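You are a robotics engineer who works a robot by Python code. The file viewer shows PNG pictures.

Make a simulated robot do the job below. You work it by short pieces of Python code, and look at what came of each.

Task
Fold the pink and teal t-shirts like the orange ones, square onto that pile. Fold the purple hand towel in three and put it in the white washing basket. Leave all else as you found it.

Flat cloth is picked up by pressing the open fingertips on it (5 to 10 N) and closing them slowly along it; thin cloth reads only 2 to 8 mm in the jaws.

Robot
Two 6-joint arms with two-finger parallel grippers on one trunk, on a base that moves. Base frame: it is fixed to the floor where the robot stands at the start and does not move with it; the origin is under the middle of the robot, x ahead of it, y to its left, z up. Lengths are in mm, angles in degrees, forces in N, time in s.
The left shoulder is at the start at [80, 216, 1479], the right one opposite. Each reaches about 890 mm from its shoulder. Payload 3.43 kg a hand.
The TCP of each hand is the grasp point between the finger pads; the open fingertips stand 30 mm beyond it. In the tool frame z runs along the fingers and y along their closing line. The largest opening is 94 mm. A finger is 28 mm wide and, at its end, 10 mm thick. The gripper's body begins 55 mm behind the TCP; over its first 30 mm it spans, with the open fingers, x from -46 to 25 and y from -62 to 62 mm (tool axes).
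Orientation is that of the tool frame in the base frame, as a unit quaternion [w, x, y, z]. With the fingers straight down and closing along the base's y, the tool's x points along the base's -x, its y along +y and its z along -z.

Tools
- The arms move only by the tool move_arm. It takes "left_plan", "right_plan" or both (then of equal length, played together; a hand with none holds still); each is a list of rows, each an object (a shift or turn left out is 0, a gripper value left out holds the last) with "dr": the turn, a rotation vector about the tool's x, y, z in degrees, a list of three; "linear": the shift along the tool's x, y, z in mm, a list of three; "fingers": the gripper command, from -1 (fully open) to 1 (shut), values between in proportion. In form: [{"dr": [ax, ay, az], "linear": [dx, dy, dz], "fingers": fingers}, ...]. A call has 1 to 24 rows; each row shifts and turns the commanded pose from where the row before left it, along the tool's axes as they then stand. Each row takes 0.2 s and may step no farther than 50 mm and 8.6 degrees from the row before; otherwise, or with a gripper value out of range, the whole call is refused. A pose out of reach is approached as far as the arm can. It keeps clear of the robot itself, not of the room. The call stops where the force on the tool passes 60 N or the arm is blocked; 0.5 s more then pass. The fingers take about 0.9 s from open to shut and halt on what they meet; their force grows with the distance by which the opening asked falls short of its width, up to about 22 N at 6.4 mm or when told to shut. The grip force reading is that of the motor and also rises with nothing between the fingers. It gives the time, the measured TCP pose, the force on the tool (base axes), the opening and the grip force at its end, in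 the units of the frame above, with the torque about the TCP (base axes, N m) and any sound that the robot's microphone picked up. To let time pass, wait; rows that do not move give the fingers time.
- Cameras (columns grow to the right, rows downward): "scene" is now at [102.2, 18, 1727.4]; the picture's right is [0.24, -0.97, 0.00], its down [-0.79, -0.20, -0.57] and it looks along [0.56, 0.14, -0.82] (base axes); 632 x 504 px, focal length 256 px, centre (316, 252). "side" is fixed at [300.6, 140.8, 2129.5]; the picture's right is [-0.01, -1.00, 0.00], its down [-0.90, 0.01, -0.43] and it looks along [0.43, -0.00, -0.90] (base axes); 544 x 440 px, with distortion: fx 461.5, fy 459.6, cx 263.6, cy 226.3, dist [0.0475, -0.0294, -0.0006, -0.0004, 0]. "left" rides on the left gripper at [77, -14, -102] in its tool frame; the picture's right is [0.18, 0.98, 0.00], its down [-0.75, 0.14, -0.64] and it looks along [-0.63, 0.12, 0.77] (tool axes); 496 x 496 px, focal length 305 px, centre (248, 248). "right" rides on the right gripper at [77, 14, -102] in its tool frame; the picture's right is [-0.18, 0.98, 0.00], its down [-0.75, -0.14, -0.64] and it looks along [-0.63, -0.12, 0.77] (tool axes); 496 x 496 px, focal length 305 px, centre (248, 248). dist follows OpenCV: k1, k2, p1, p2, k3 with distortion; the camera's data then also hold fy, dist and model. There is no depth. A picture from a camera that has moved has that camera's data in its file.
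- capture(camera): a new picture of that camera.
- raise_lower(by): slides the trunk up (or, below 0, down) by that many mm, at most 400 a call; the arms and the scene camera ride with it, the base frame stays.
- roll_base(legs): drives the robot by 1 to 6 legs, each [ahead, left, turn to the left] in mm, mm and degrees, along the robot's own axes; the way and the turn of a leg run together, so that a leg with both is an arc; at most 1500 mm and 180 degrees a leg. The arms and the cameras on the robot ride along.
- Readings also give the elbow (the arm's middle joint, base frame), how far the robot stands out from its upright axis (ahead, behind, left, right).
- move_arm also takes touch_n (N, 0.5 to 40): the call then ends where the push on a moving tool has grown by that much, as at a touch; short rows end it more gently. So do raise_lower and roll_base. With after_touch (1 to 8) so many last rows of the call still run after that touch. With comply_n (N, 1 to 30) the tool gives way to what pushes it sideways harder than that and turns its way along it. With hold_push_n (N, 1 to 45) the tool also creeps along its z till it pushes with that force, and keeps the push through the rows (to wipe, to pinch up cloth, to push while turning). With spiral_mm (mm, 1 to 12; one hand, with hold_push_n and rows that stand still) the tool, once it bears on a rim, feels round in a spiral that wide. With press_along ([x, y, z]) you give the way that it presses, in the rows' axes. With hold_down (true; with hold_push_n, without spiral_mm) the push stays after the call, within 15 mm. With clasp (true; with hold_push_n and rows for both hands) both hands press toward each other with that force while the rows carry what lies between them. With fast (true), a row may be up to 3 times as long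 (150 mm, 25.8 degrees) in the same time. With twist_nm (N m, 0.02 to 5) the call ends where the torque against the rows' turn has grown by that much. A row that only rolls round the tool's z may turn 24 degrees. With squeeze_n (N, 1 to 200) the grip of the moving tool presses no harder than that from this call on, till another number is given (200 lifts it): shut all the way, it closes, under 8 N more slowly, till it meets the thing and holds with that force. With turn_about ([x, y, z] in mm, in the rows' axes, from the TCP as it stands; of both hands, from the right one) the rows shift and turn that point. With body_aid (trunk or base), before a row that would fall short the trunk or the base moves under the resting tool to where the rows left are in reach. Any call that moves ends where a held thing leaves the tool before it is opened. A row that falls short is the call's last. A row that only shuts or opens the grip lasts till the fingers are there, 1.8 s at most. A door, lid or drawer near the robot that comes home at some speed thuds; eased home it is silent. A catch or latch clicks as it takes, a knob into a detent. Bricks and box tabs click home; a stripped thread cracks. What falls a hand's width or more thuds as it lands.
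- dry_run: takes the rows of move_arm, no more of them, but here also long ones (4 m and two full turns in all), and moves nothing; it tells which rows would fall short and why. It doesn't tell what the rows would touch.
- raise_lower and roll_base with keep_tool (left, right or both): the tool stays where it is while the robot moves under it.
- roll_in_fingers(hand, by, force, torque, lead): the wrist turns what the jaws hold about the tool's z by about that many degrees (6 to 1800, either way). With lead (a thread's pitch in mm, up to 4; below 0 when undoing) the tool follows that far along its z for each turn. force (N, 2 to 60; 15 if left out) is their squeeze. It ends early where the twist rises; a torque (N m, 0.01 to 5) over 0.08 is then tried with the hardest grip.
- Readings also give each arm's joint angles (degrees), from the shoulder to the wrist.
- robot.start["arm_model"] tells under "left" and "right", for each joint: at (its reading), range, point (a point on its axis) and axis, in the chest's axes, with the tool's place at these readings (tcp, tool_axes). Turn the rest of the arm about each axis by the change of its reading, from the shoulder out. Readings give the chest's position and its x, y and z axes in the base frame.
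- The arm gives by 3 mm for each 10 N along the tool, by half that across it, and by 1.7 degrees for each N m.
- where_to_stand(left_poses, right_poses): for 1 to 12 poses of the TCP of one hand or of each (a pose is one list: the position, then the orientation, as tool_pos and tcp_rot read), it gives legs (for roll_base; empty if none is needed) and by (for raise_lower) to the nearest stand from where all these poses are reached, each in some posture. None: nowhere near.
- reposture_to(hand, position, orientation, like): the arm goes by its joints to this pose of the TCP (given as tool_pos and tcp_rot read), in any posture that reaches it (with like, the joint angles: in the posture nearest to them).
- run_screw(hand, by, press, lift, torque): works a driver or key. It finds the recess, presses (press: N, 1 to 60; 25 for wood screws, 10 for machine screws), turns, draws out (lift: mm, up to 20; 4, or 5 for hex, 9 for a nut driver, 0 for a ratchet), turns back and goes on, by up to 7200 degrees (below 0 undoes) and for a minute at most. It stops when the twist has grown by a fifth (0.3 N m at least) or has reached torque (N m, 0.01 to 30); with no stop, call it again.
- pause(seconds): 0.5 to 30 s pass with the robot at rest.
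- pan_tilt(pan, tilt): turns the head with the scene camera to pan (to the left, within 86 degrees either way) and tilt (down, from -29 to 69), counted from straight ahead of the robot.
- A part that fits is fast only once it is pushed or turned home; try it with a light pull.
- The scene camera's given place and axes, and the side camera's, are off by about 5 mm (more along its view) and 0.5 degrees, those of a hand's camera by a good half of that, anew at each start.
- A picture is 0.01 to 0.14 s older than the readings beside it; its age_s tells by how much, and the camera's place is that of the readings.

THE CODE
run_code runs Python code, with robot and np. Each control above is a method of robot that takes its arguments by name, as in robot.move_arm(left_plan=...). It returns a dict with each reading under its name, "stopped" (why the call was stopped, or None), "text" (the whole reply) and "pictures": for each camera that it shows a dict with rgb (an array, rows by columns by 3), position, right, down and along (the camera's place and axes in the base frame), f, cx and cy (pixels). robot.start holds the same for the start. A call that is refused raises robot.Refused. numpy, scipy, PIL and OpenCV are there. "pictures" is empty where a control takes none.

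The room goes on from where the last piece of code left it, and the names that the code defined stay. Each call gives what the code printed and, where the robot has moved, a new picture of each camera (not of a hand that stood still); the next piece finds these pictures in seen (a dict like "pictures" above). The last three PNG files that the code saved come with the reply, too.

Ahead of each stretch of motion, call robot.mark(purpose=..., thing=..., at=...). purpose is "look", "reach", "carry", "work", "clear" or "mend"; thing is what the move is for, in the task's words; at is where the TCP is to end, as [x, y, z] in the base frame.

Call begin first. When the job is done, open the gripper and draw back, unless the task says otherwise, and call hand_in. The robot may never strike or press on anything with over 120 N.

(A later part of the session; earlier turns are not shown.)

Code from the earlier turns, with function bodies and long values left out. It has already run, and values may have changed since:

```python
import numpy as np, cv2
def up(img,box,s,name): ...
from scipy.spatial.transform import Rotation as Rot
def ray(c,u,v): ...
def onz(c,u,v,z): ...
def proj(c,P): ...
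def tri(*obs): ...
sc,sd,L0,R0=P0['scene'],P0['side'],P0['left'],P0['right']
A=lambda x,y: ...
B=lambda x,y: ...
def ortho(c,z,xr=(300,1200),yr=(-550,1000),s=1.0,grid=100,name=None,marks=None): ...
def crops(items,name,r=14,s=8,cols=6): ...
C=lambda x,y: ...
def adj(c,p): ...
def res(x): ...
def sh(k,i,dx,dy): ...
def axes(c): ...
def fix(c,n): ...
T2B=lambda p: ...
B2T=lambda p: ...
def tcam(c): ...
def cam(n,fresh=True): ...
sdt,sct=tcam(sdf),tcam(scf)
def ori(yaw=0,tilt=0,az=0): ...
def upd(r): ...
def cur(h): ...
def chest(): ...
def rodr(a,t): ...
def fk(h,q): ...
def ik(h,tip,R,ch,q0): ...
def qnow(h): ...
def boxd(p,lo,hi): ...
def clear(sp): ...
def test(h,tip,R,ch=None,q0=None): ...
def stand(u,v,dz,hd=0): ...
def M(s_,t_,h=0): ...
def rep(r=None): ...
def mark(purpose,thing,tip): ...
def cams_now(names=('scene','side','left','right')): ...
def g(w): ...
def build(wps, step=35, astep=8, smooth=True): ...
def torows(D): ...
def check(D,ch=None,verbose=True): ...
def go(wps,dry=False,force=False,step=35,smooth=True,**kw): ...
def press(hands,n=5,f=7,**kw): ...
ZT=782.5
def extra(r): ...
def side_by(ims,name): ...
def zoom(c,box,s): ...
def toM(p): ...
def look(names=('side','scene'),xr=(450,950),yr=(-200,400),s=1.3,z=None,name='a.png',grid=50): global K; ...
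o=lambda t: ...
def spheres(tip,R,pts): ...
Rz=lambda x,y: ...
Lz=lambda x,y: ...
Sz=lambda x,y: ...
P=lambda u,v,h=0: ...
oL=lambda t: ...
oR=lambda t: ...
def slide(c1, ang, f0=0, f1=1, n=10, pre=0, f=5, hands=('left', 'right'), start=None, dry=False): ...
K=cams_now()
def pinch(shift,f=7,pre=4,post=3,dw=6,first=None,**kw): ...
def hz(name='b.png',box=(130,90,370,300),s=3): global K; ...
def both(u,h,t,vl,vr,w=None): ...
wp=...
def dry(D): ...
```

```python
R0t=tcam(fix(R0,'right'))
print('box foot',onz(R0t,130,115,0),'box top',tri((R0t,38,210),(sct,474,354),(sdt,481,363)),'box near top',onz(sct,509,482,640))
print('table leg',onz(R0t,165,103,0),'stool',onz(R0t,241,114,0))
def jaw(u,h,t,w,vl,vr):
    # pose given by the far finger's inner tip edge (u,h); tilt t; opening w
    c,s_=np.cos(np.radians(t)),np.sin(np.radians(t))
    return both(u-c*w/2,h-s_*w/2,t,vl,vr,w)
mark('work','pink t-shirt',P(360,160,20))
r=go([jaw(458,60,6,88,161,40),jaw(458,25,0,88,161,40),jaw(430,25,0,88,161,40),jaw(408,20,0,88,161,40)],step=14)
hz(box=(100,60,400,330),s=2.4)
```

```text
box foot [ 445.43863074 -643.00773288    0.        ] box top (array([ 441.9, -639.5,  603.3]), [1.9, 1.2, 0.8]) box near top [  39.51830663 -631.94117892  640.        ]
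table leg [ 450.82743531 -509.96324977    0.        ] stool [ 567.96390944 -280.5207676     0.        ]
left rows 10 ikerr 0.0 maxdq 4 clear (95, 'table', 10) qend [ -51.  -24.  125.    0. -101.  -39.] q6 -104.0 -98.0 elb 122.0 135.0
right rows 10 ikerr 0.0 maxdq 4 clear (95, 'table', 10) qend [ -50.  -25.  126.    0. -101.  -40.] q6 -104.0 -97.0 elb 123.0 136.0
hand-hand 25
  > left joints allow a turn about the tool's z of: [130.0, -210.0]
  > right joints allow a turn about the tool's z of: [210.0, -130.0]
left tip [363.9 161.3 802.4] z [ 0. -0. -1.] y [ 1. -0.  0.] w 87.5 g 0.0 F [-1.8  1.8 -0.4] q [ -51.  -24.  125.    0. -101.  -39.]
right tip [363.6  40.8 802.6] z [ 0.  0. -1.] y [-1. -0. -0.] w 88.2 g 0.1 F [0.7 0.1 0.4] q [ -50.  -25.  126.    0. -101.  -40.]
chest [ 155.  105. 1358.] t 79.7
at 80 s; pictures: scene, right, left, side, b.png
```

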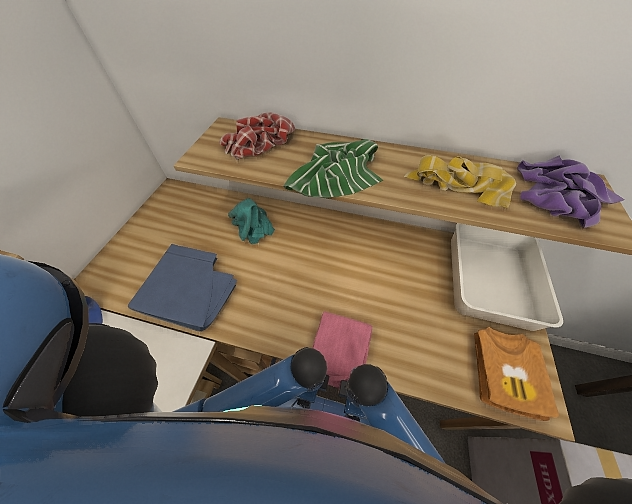

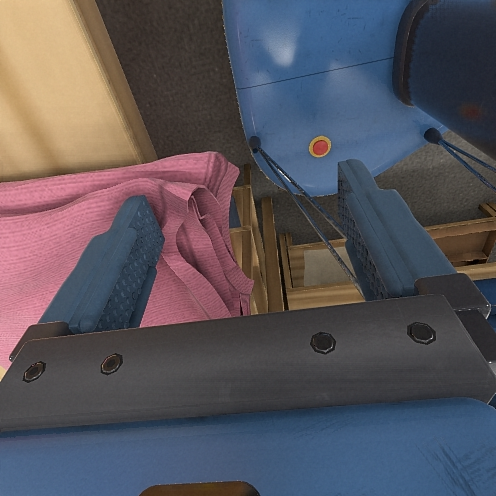

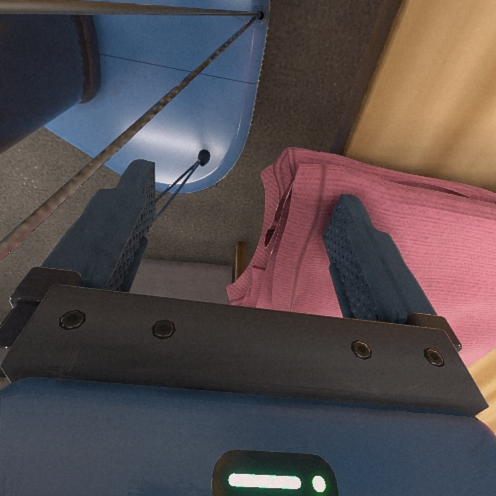

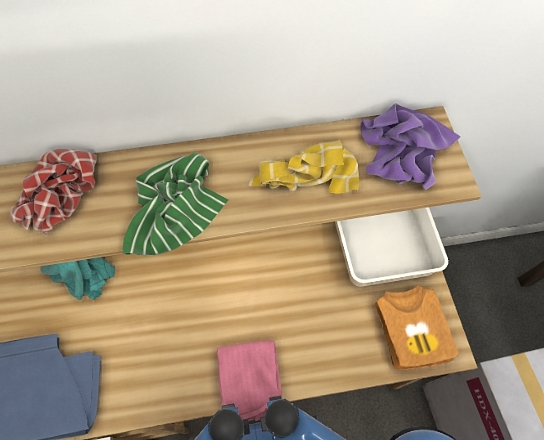

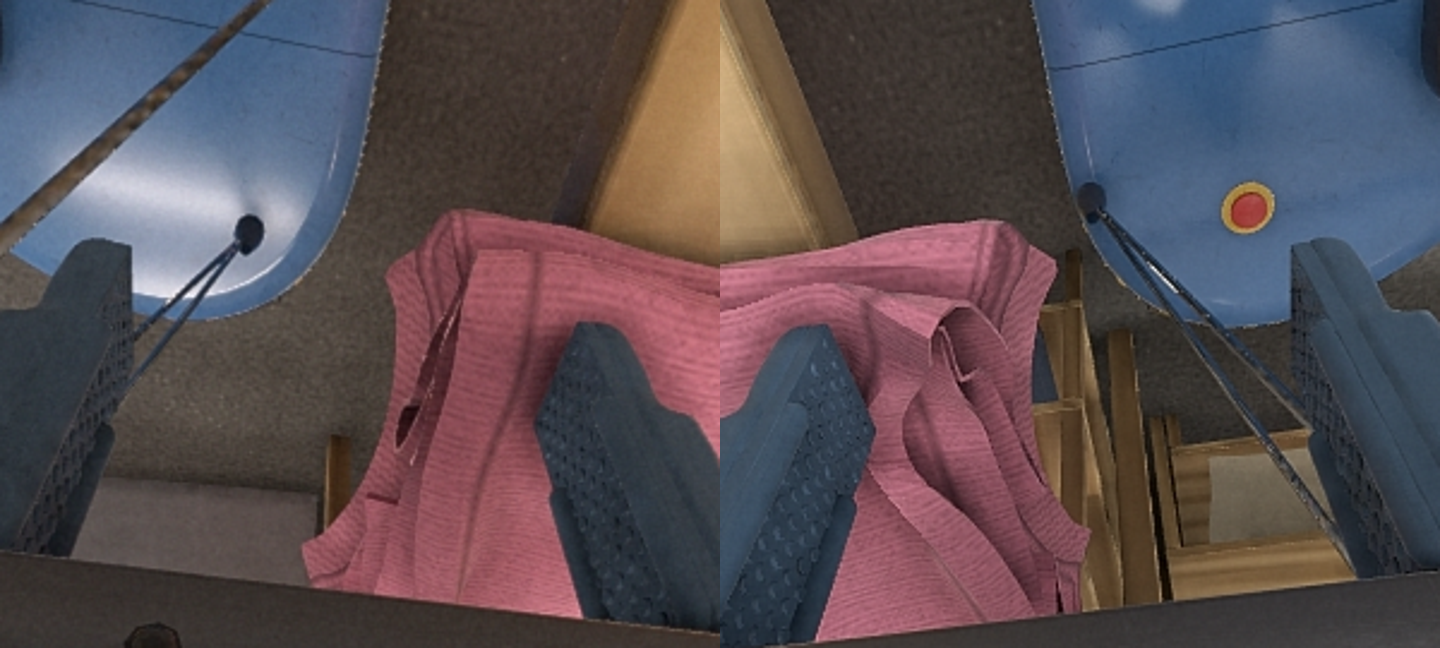

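```python
mark('reach','pink t-shirt',P(405,160,8))
r=upd(robot.roll_base(legs=[[-150,0,0]],keep_tool='both'));extra(r);rep(r)
wp=[jaw(409,19,28,88,161,40),jaw(410,15,55,88,161,40)]
D=go(wp,dry=True);dry(D)
r=go(wp,step=14)
hz(box=(100,60,400,330),s=2.4)
```

```text
left tip [366.2 160.8 801.9] z [-0. -0. -1.] y [ 1. -0. -0.] w 87.5 g 0.1 F [-1.2  2.8  0.8] q [ -30.   -5.  109.    0. -104.  -61.]
right tip [364.9  40.9 801.6] z [-0.  0. -1.] y [-1. -0.  0.] w 88.2 g 0.1 F [-0.7 -0.8  0.7] q [ -28.   -6.  110.    0. -104.  -61.]
chest [   8.  104. 1358.] t 84.1
left rows 8 ikerr 0.0 maxdq 11 clear (88, 'table', 8) qend [-56. -23.  99. -57. -54.  -8.] q6 -104.0 -54.0 elb 99.0 114.0
right rows 8 ikerr 0.0 maxdq 12 clear (88, 'table', 8) qend [-55. -24.  99. -57. -54.  -8.] q6 -104.0 -54.0 elb 99.0 115.0
hand-hand 25
every row is in reach
left rows 8 ikerr 0.0 maxdq 11 clear (88, 'table', 8) qend [-56. -23.  99. -57. -54.  -8.] q6 -104.0 -54.0 elb 99.0 114.0
right rows 8 ikerr 0.0 maxdq 12 clear (88, 'table', 8) qend [-55. -24.  99. -57. -54.  -8.] q6 -104.0 -54.0 elb 99.0 115.0
hand-hand 25
  > left joints allow a turn about the tool's z of: [160.0, -180.0]
  > right joints allow a turn about the tool's z of: [180.0, -160.0]
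left tip [384.2 160.3 761.6] z [ 0.82  0.   -0.57] y [0.57 0.   0.82] w 87.5 g 0.0 F [-2.   2.3  0.9] q [-57. -23.  99. -57. -55.  -7.]
right tip [384.3  40.1 761.8] z [ 0.82  0.   -0.57] y [-0.57 -0.   -0.82] w 88.2 g 0.1 F [-1.1  0.4  1.9] q [-55. -24. 100. -57. -54.  -8.]
chest [   7.  103. 1358.] t 86.1
at 86 s; pictures: scene, right, left, side, b.png
```

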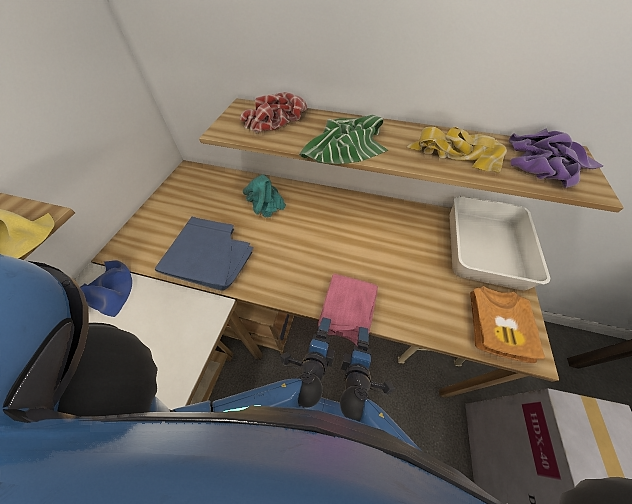

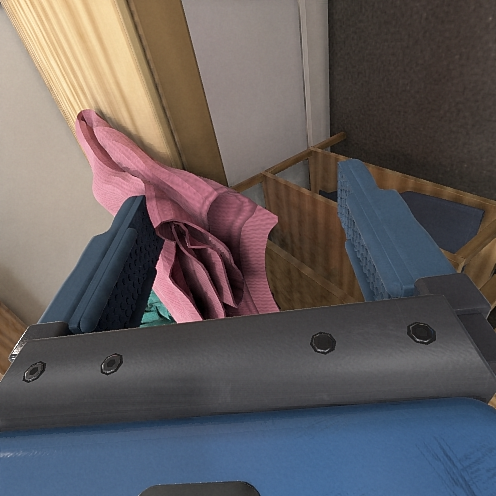

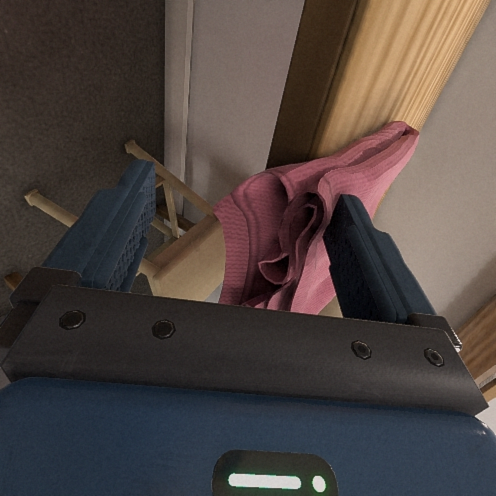

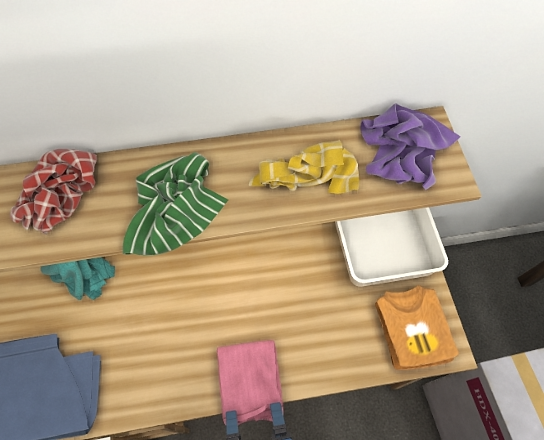

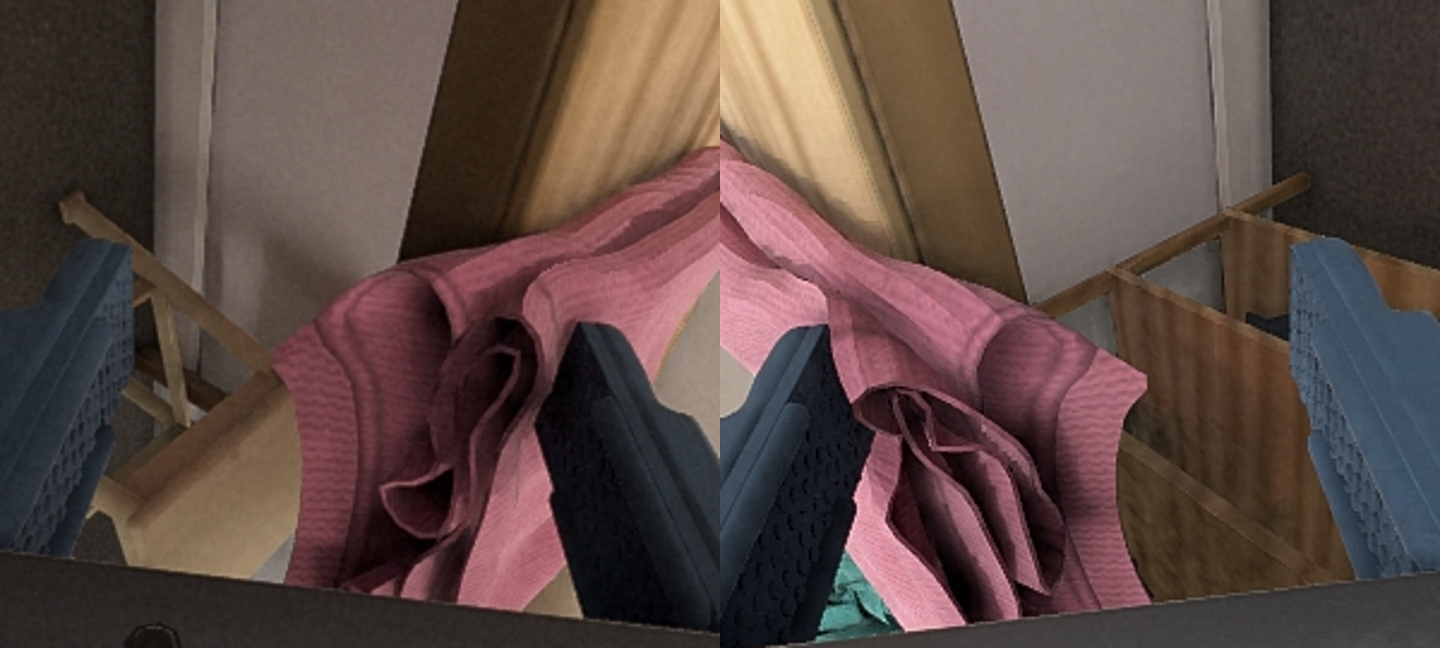

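```python
def onv(c,u,v,y):
    o,d=ray(c,u,v); return o+d*(y-o[1])/d[1]
for h,px,y in[('left',(214,213),152),('left',(243,182),178),('right',(277,217),46),('right',(240,197),24),('left',(300,195),178),('right',(165,222),32)]:
    p=onv(K[h],*px,y);t,R=cur(h);print(h,(p-[0,0,ZT]).round(),'tool',R.inv().apply(p-t).round())
```

```text
left [371. 152. -32.] tool [ -8. -17.  -4.]
left [367. 178. -17.] tool [ 18.  -6. -17.]
right [369.  46. -26.] tool [-6. 13. -9.]
right [365.  24.  -7.] tool [ 16.  -0. -24.]
left [378. 178.   5.] tool [ 18.  18. -20.]
right [388.  32.  20.] tool [  8. -36. -21.]
at 86 s; pictures: none, as the robot has not moved
```

```python
wp=[jaw(410,15,72,88,161,40)]
D=go(wp,dry=True);dry(D)
wp2=wp+[jaw(410,16,72,50,161,40),jaw(410,17,72,20,161,40)]
D=go(wp2,dry=True,step=8);dry(D)
```

```text
left rows 3 ikerr 0.0 maxdq 9 clear (85, 'table', 3) qend [-61. -19.  83. -85. -57.  21.] q6 -57.0 -54.0 elb 83.0 98.0
right rows 3 ikerr 0.0 maxdq 10 clear (85, 'table', 3) qend [-60. -20.  83. -86. -56.  21.] q6 -56.0 -53.0 elb 83.0 99.0
hand-hand 24
every row is in reach
left rows 8 ikerr 0.0 maxdq 10 clear (85, 'table', 2) qend [-59. -21.  91. -82. -55.  13.] q6 -57.0 -54.0 elb 83.0 98.0
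right rows 8 ikerr 0.0 maxdq 10 clear (85, 'table', 2) qend [-57. -22.  92. -82. -54.  13.] q6 -56.0 -53.0 elb 83.0 99.0
hand-hand 24
every row is in reach
at 86 s; pictures: scene, side
```

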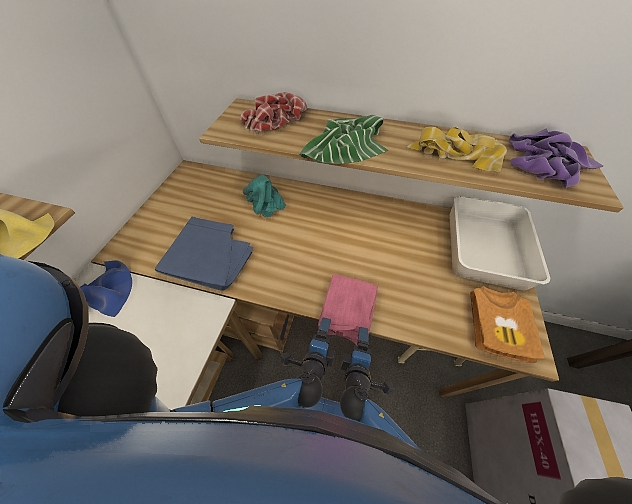

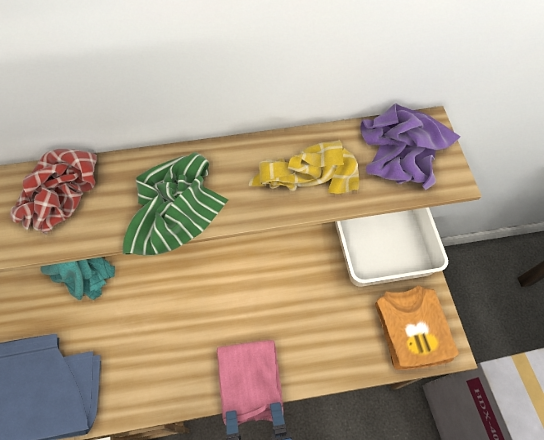

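```python
last=jaw(410,17,72,9,161,40)
last={h:(v[0],v[1],0) for h,v in last.items()}
r=go(wp2+[last,dict(left=(None,None,0),right=(None,None,0),n=2)],step=8,smooth=False)
hz(box=(100,60,400,330),s=2.4)
```

```text
left rows 11 ikerr 0.0 maxdq 9 clear (85, 'table', 3) qend [-58. -22.  92. -81. -54.  11.] q6 -57.0 -54.0 elb 83.0 98.0
right rows 11 ikerr 0.0 maxdq 10 clear (85, 'table', 3) qend [-57. -23.  93. -82. -54.  12.] q6 -56.0 -53.0 elb 83.0 99.0
hand-hand 24
  > left_mean force: [-0.85, -1.08, -0.96]
  > right_mean force: [-0.32, 0.59, 0.66]
  > left joints allow a turn about the tool's z of: [180.0, -160.0]
  > right joints allow a turn about the tool's z of: [160.0, -180.0]
left tip [408.8 161.1 795.6] z [ 0.95 -0.   -0.31] y [ 0.31 -0.    0.95] w 42.7 g 0.0 F [-2.4 -0.1 -0.9] q [-58. -22.  93. -81. -54.  11.]
right tip [408.8  39.5 795.1] z [ 0.95 -0.   -0.31] y [-0.31  0.   -0.95] w 44.8 g 0.1 F [-0.3  0.8  1.1] q [-57. -23.  93. -82. -54.  12.]
chest [   7.  103. 1358.] t 88.9
at 90 s; pictures: scene, right, left, side, b.png
```

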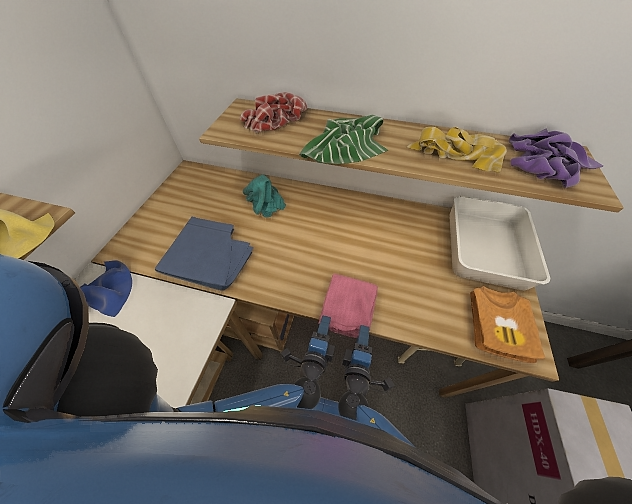

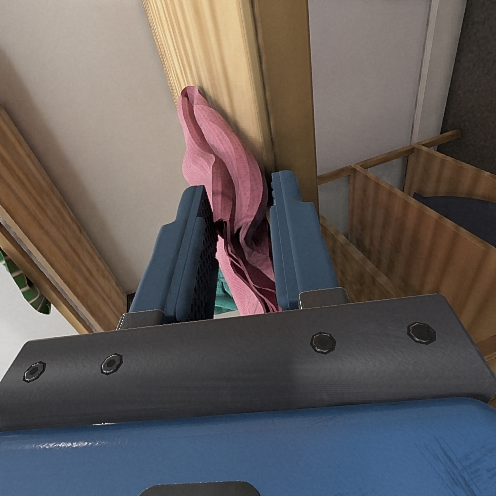

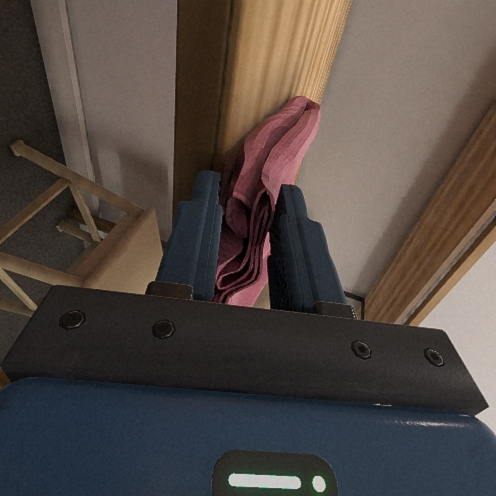

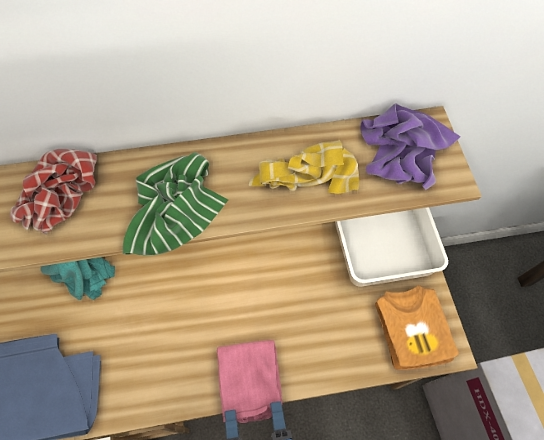

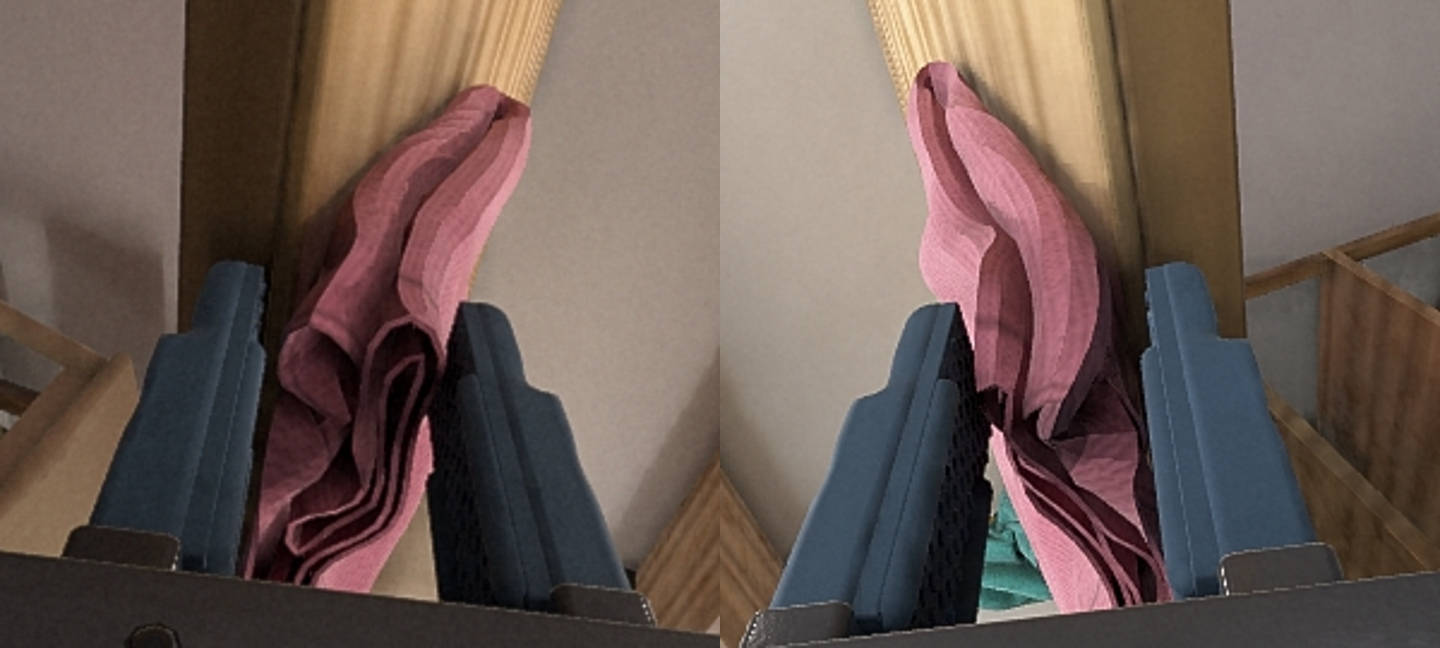

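```python
r=upd(robot.pause(seconds=1.0));rep(r)
hz(box=(130,80,370,320),s=3)
```

```text
left tip [408.9 161.7 795.4] z [ 0.95 -0.01 -0.31] y [ 0.31 -0.    0.95] w 8.4 g 12.3 F [-0.9 -1.6  0.3] q [-58. -22.  93. -81. -54.  11.]
right tip [408.9  40.  795.1] z [ 0.95 -0.   -0.31] y [-0.31  0.01 -0.95] w 8.8 g 11.7 F [-0.4  0.2  0.5] q [-57. -23.  93. -82. -54.  12.]
chest [   7.  103. 1358.] t 91.5
at 92 s; pictures: scene, right, left, side, b.png
```

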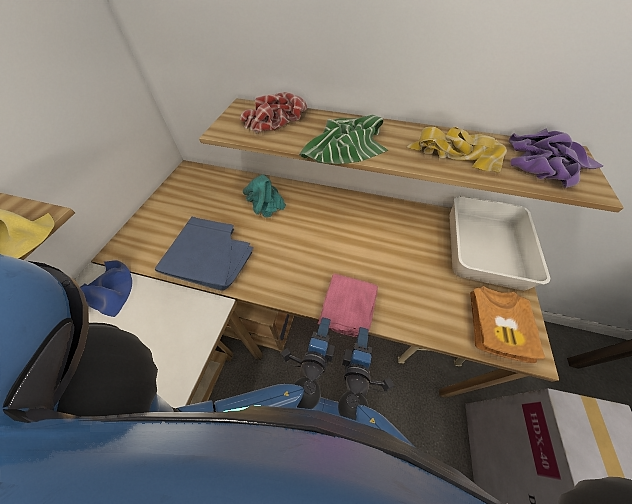

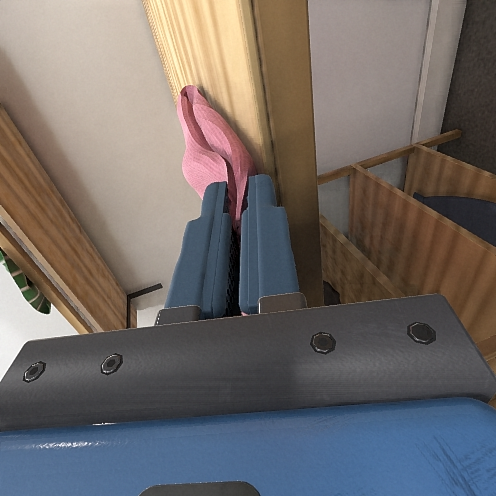

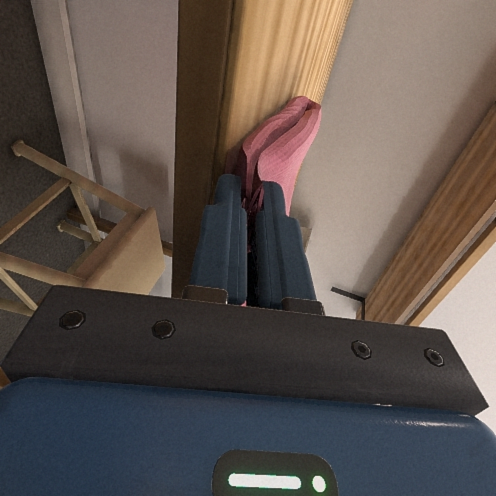

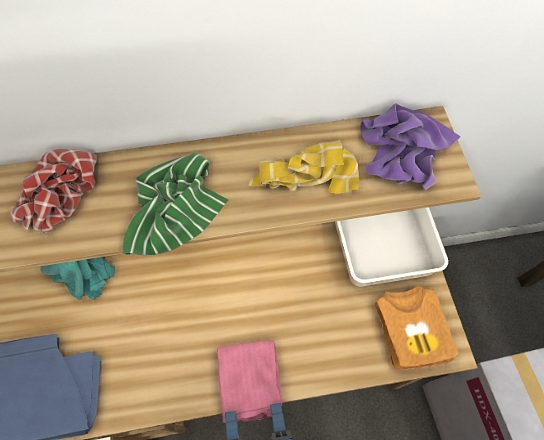

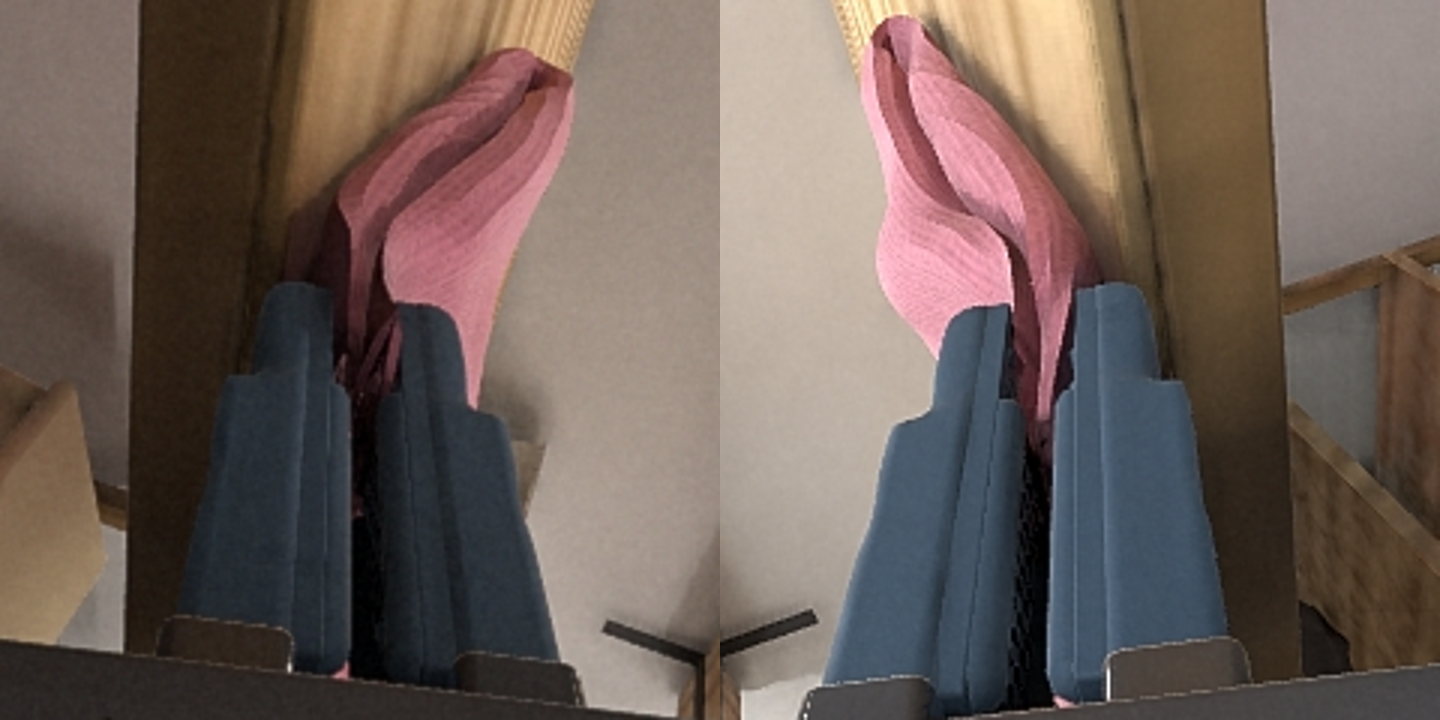

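```python
mark('carry','pink t-shirt',P(440,161,240))
r=go([both(420,70,60,161,40),both(445,150,44,161,40),both(450,238,28,161,40)],step=22)
K=cams_now()
side_by([zoom(K['scene'],(270,250,420,380),5),zoom(K['side'],(190,320,320,440),5)],'a.png')
side_by([ortho(K[n],ZT+30,xr=(420,720),yr=(-540,-270),s=2.6,grid=20) for n in('side','scene')],'b.png')
```

```text
left rows 12 ikerr 7.1 maxdq 11 clear (90, 'table', 0) qend [ -32.    6.  136.  -16. -115.  -68.] q6 -115.0 -53.0 elb 93.0 136.0
right rows 12 ikerr 7.7 maxdq 11 clear (90, 'table', 0) qend [ -31.    5.  137.  -16. -115.  -69.] q6 -115.0 -53.0 elb 93.0 137.0
hand-hand 25
Traceback (most recent call last):
  File "code43", line 3, in <module>
    r=go([both(420,70,60,161,40),both(445,150,44,161,40),both(450,238,28,161,40)],step=22)
  File "code9", line 56, in go
    if not(ok or force): raise RuntimeError('check failed')
                         ^^^^^^^^^^^^^^^^^^^^^^^^^^^^^^^^^^
RuntimeError: check failed
at 92 s; pictures: none, as the robot has not moved
```

```python
r=go([both(420,70,61,161,40),both(445,150,47,161,40),both(450,238,36,161,40)],step=22)
K=cams_now()
side_by([zoom(K['scene'],(270,250,420,380),5),zoom(K['side'],(190,320,320,440),5)],'a.png')
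side_by([ortho(K[n],ZT+30,xr=(420,720),yr=(-540,-270),s=2.6,grid=20) for n in('side','scene')],'b.png')
```

```text
left rows 12 ikerr 0.0 maxdq 10 clear (90, 'table', 0) qend [ -35.    0.  138.  -21. -107.  -67.] q6 -107.0 -53.0 elb 93.0 138.0
right rows 12 ikerr 0.0 maxdq 11 clear (90, 'table', 0) qend [ -34.   -1.  139.  -20. -107.  -67.] q6 -107.0 -53.0 elb 93.0 139.0
hand-hand 25
  > left joints allow a turn about the tool's z of: [100.0, -230.0]
  > right joints allow a turn about the tool's z of: [240.0, -100.0]
left tip [ 450.1  161.1 1020.7] z [ 0.59 -0.   -0.81] y [0.81 0.   0.59] w 8.0 g 12.2 F [-1.1  0.6 -0.7] q [ -36.    0.  139.  -21. -106.  -66.]
right tip [ 450.3   40.5 1021.3] z [ 0.59 -0.   -0.81] y [-0.81 -0.   -0.59] w 8.4 g 11.9 F [-0.1 -0.3  0. ] q [ -34.   -0.  140.  -20. -107.  -68.]
chest [   7.  104. 1358.] t 96.0
at 97 s; pictures: scene, right, left, side, a.png, b.png
```

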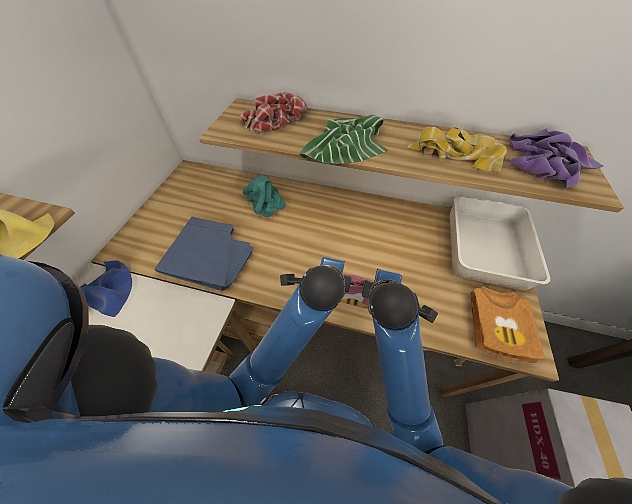

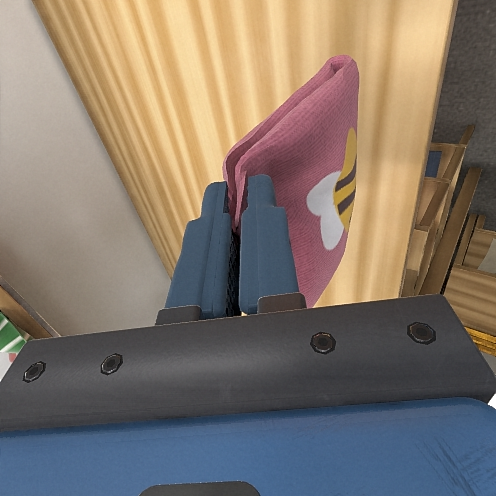

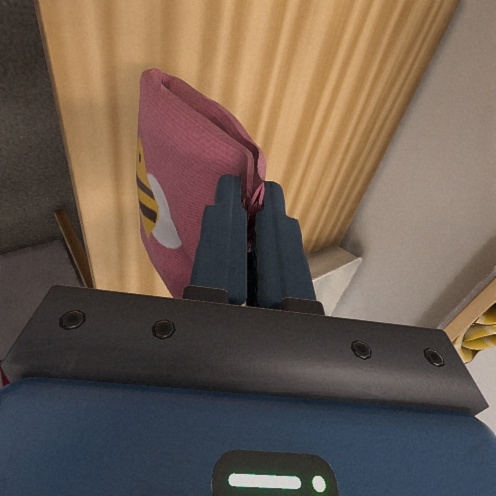

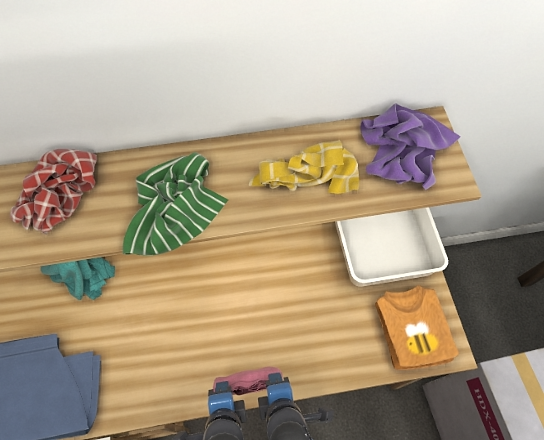

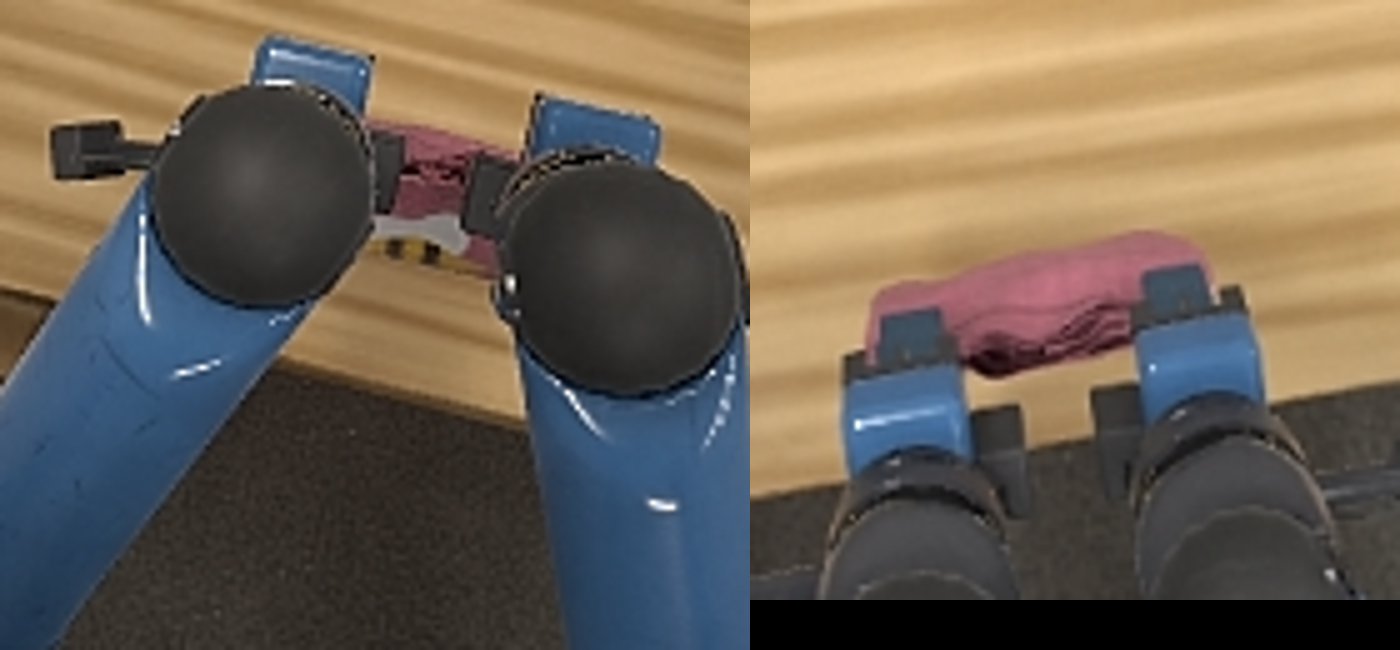

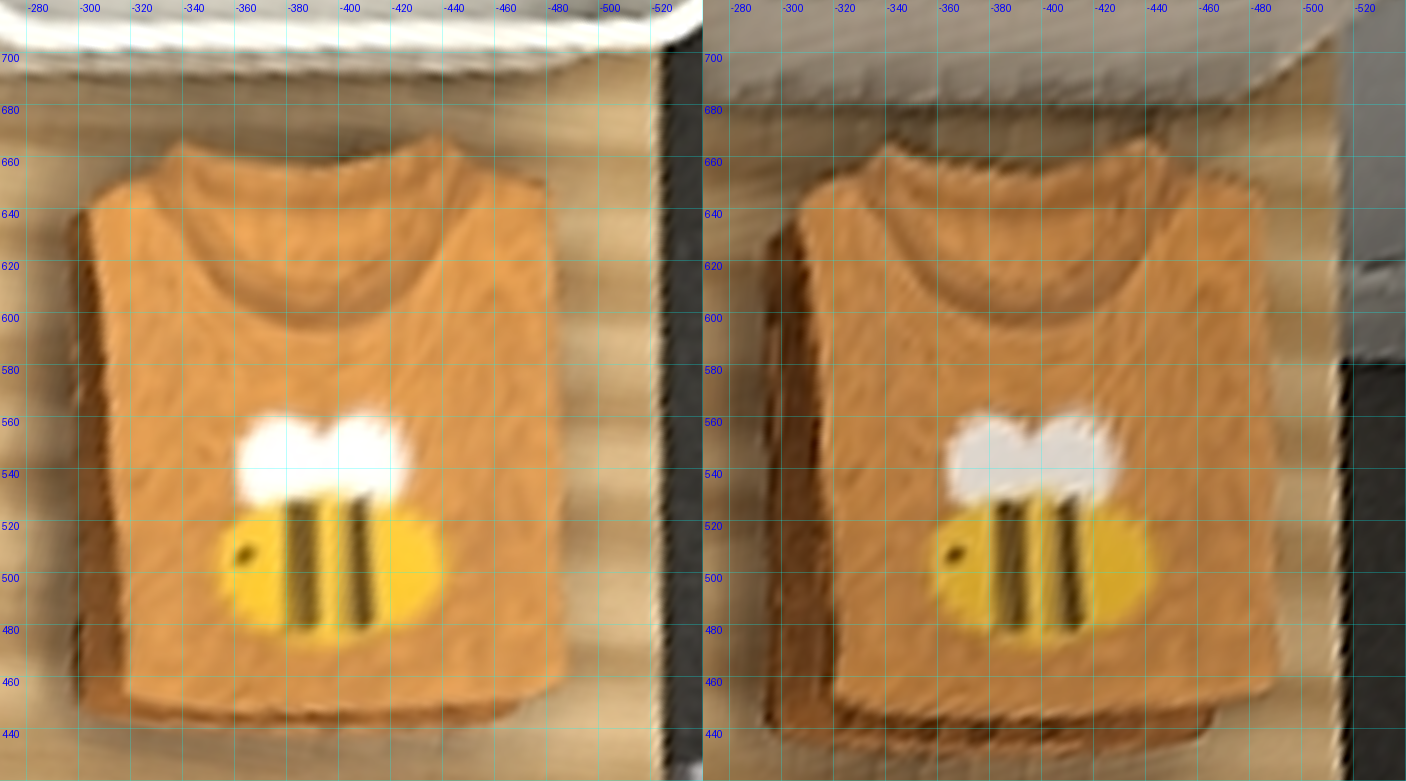

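```python
mark('carry','pink t-shirt',P(628,-336,45))
r=upd(robot.roll_base(legs=[[84,-392,0]]));extra(r);rep(r)
def pair(u,v,h,t,yaw=0,sep=121,w=None):
    Q=Rot.from_euler('z',yaw,degrees=True);d=Q.apply([0,sep/2,0])
    return dict(left=(P(u,v,h)+d,ori(-90+yaw,t,yaw),w),right=(P(u,v,h)-d,ori(90+yaw,t,yaw),w))
wp=[pair(452,-399,228,38,1.5),pair(447,-399,203,37,1.5),pair(485,-398,185,32,1.5),pair(560,-396,128,18,1.5),pair(610,-395,72,3,1.5),pair(626,-394,50,-8,1.5)]
D=go(wp,dry=True,step=20);dry(D)
```

```text
left tip [ 535.  -230.4 1020.4] z [ 0.59 -0.   -0.81] y [0.81 0.   0.59] w 8.0 g 12.2 F [-2.5 -0.5  1.3] q [ -35.    0.  138.  -20. -107.  -66.]
right tip [ 534.9 -351.1 1021. ] z [ 0.59 -0.   -0.81] y [-0.81 -0.   -0.59] w 8.4 g 12.2 F [-0.4  0.4  0.9] q [ -34.   -0.  139.  -20. -107.  -67.]
chest [  92. -287. 1358.] t 99.8
left rows 23 ikerr 0.0 maxdq 11 clear (25, 'basket', 23) qend [ -29.   34.   60.    4. -101.  -60.] q6 -112.0 -101.0 elb 60.0 138.0
right rows 23 ikerr 77.5 maxdq 9 clear (25, 'basket', 23) qend [  -5.   22.   79.    1. -110.  -86.] q6 -110.0 -88.0 elb 79.0 147.0
hand-hand 21
left hand would fall short: row 5, 6, 7 (row 5: the arm would meet the robot's body; short by 16.0 mm and 0.0 degrees; another posture of the arm reaches the last pose; with body_aid the robot looks for a place from which the rows are in reach)
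right hand would fall short: row 2, 3, 4, 5, 6, 7 (row 2: joint 3 at its end (1 is at the shoulder); short by 10.0 mm and 0.0 degrees; another posture of the arm reaches the last pose; with body_aid the robot looks for a place from which the rows are in reach)
at 100 s; pictures: scene, right, left, side
```

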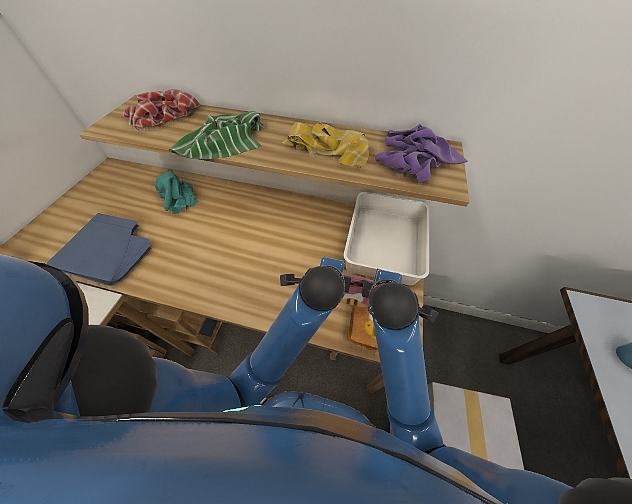

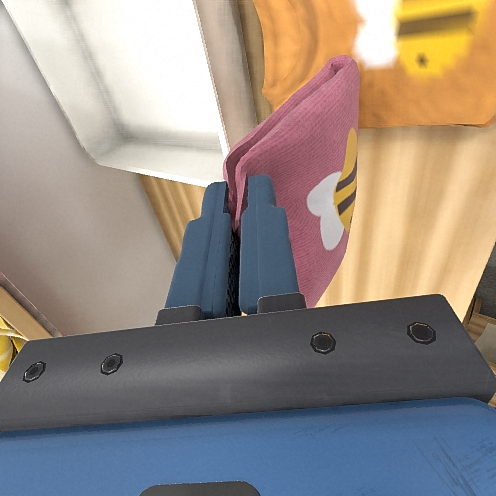

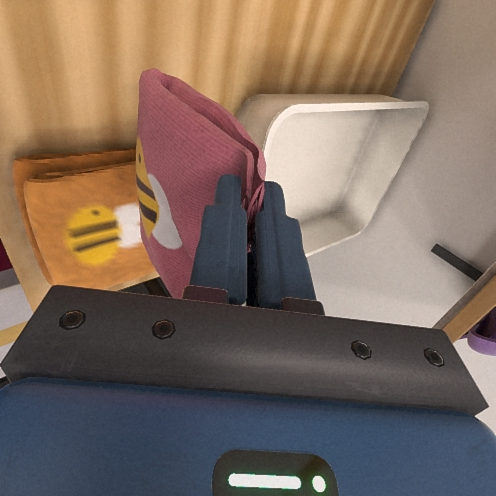

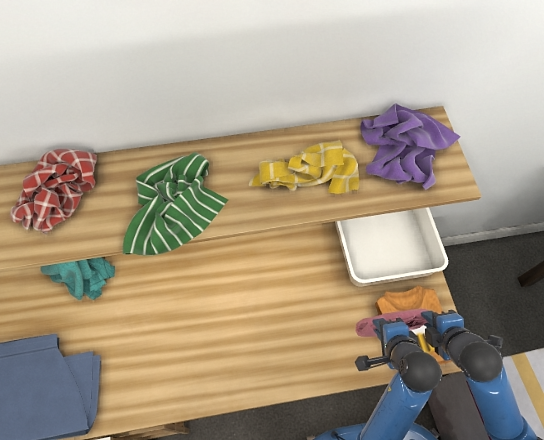

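```python
K=cams_now()
for y in(-218,-210): print('L',onv(K['left'],150,69,y)-[0,0,ZT])
for y in(-377,-370): print('R',onv(K['right'],343,56,y)-[0,0,ZT])
print('pile corner',tri((K['left'],24,180),(K['side'],*(proj(K['side'],P(453,-319,30))[0]))))
ortho(K['left'],ZT+32,xr=(420,720),yr=(-540,-270),s=2,grid=20,name='a.png')
wp=[pair(480,-399,232,26,1.5),pair(458,-399,205,20,1.5),pair(490,-398,186,17,1.5),pair(560,-396,130,9,1.5),pair(610,-395,74,0,1.5),pair(626,-394,52,-6,1.5)]
cp,cR=chest();check(build(wp,step=20),(cp+[0,0,80],cR))
```

```text
L [ 563.22412228 -218.           47.22546261]
L [ 549.19562119 -210.           81.46312774]
R [ 557.18965687 -377.           70.73844239]
R [ 572.96414495 -370.           33.17541377]
pile corner (array([ 452.2, -319.7,  808.9]), [1.1, 1.1])
left rows 22 ikerr 0.0 maxdq 16 clear (30, 'basket', 22) qend [-29.  35.  44.   3. -84. -60.] q6 -108.0 -84.0 elb 44.0 130.0
right rows 22 ikerr 0.0 maxdq 16 clear (30, 'basket', 22) qend [ -6.  21.  67.   0. -94. -86.] q6 -101.0 -91.0 elb 67.0 141.0
hand-hand 25
at 100 s; pictures: a.png
```

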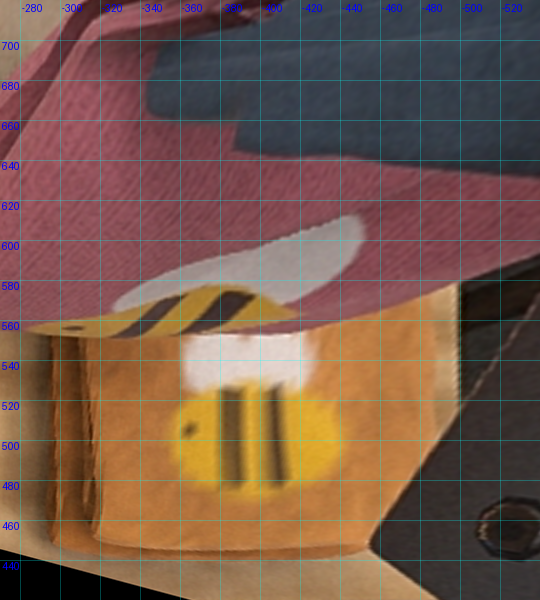

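```python
r=upd(robot.raise_lower(by=80,keep_tool='both'));extra(r)
wp=[pair(470,-393,236,24,1.5),pair(441,-394,214,16,1.5),pair(478,-394,189,14,1.5),pair(540,-393,140,8,1.5),pair(595,-392,82,0,1.5),pair(618,-391,54,-6,1.5)]
D=go(wp,dry=True,step=20);dry(D)
```

```text
left rows 22 ikerr 0.0 maxdq 12 clear (33, 'basket', 22) qend [-29.  33.  48.   3. -86. -60.] q6 -113.0 -86.0 elb 48.0 130.0
right rows 22 ikerr 0.0 maxdq 9 clear (33, 'basket', 22) qend [ -6.  20.  70.   0. -95. -85.] q6 -107.0 -91.0 elb 70.0 142.0
hand-hand 25
every row is in reach
at 102 s; pictures: scene, side
```

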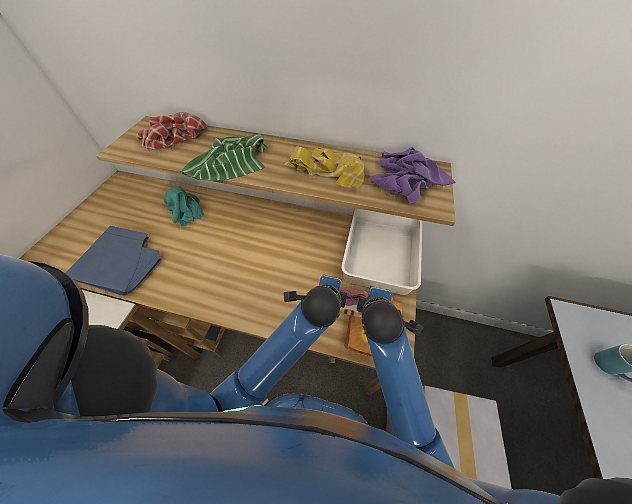

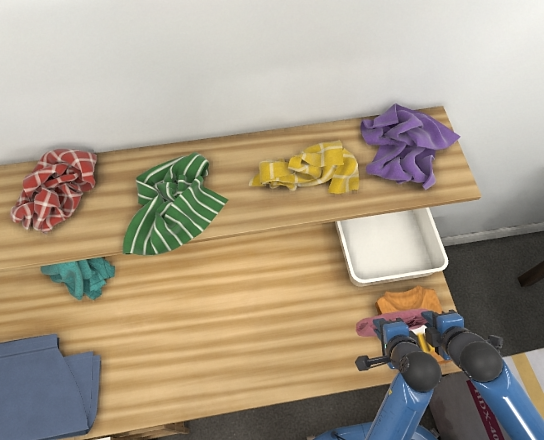

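```python
r=go([wp[0],dict(wp[1],n=3),dict(pair(456,-394,200,15,1.5),n=2),wp[2]],step=20)
look(xr=(400,720),yr=(-540,-260),s=2.4,z=ZT+32,grid=20)
```

```text
left rows 14 ikerr 0.0 maxdq 4 clear (239, 'shelf', 0) qend [ -47.    5.  114.  -11. -109.  -46.] q6 -113.0 -91.0 elb 114.0 130.0
right rows 14 ikerr 0.0 maxdq 4 clear (240, 'shelf', 0) qend [ -10.  -12.  131.   -2. -105.  -82.] q6 -107.0 -91.0 elb 130.0 142.0
hand-hand 25
  > left joints allow a turn about the tool's z of: [120.0, -210.0]
  > right joints allow a turn about the tool's z of: [250.0, -90.0]
left tip [ 476.1 -333.7  972.6] z [ 0.25  0.01 -0.97] y [0.97 0.02 0.25] w 8.0 g 12.1 F [-1.8  0.4  0. ] q [ -47.    5.  114.  -11. -109.  -46.]
right tip [ 478.8 -454.5  972.3] z [ 0.24  0.01 -0.97] y [-0.97 -0.03 -0.24] w 8.4 g 12.1 F [-1.6 -0.2  0.6] q [ -10.  -12.  132.   -2. -106.  -82.]
chest [  92. -287. 1439.] t 105.4
at 106 s; pictures: scene, right, left, side, a.png
```

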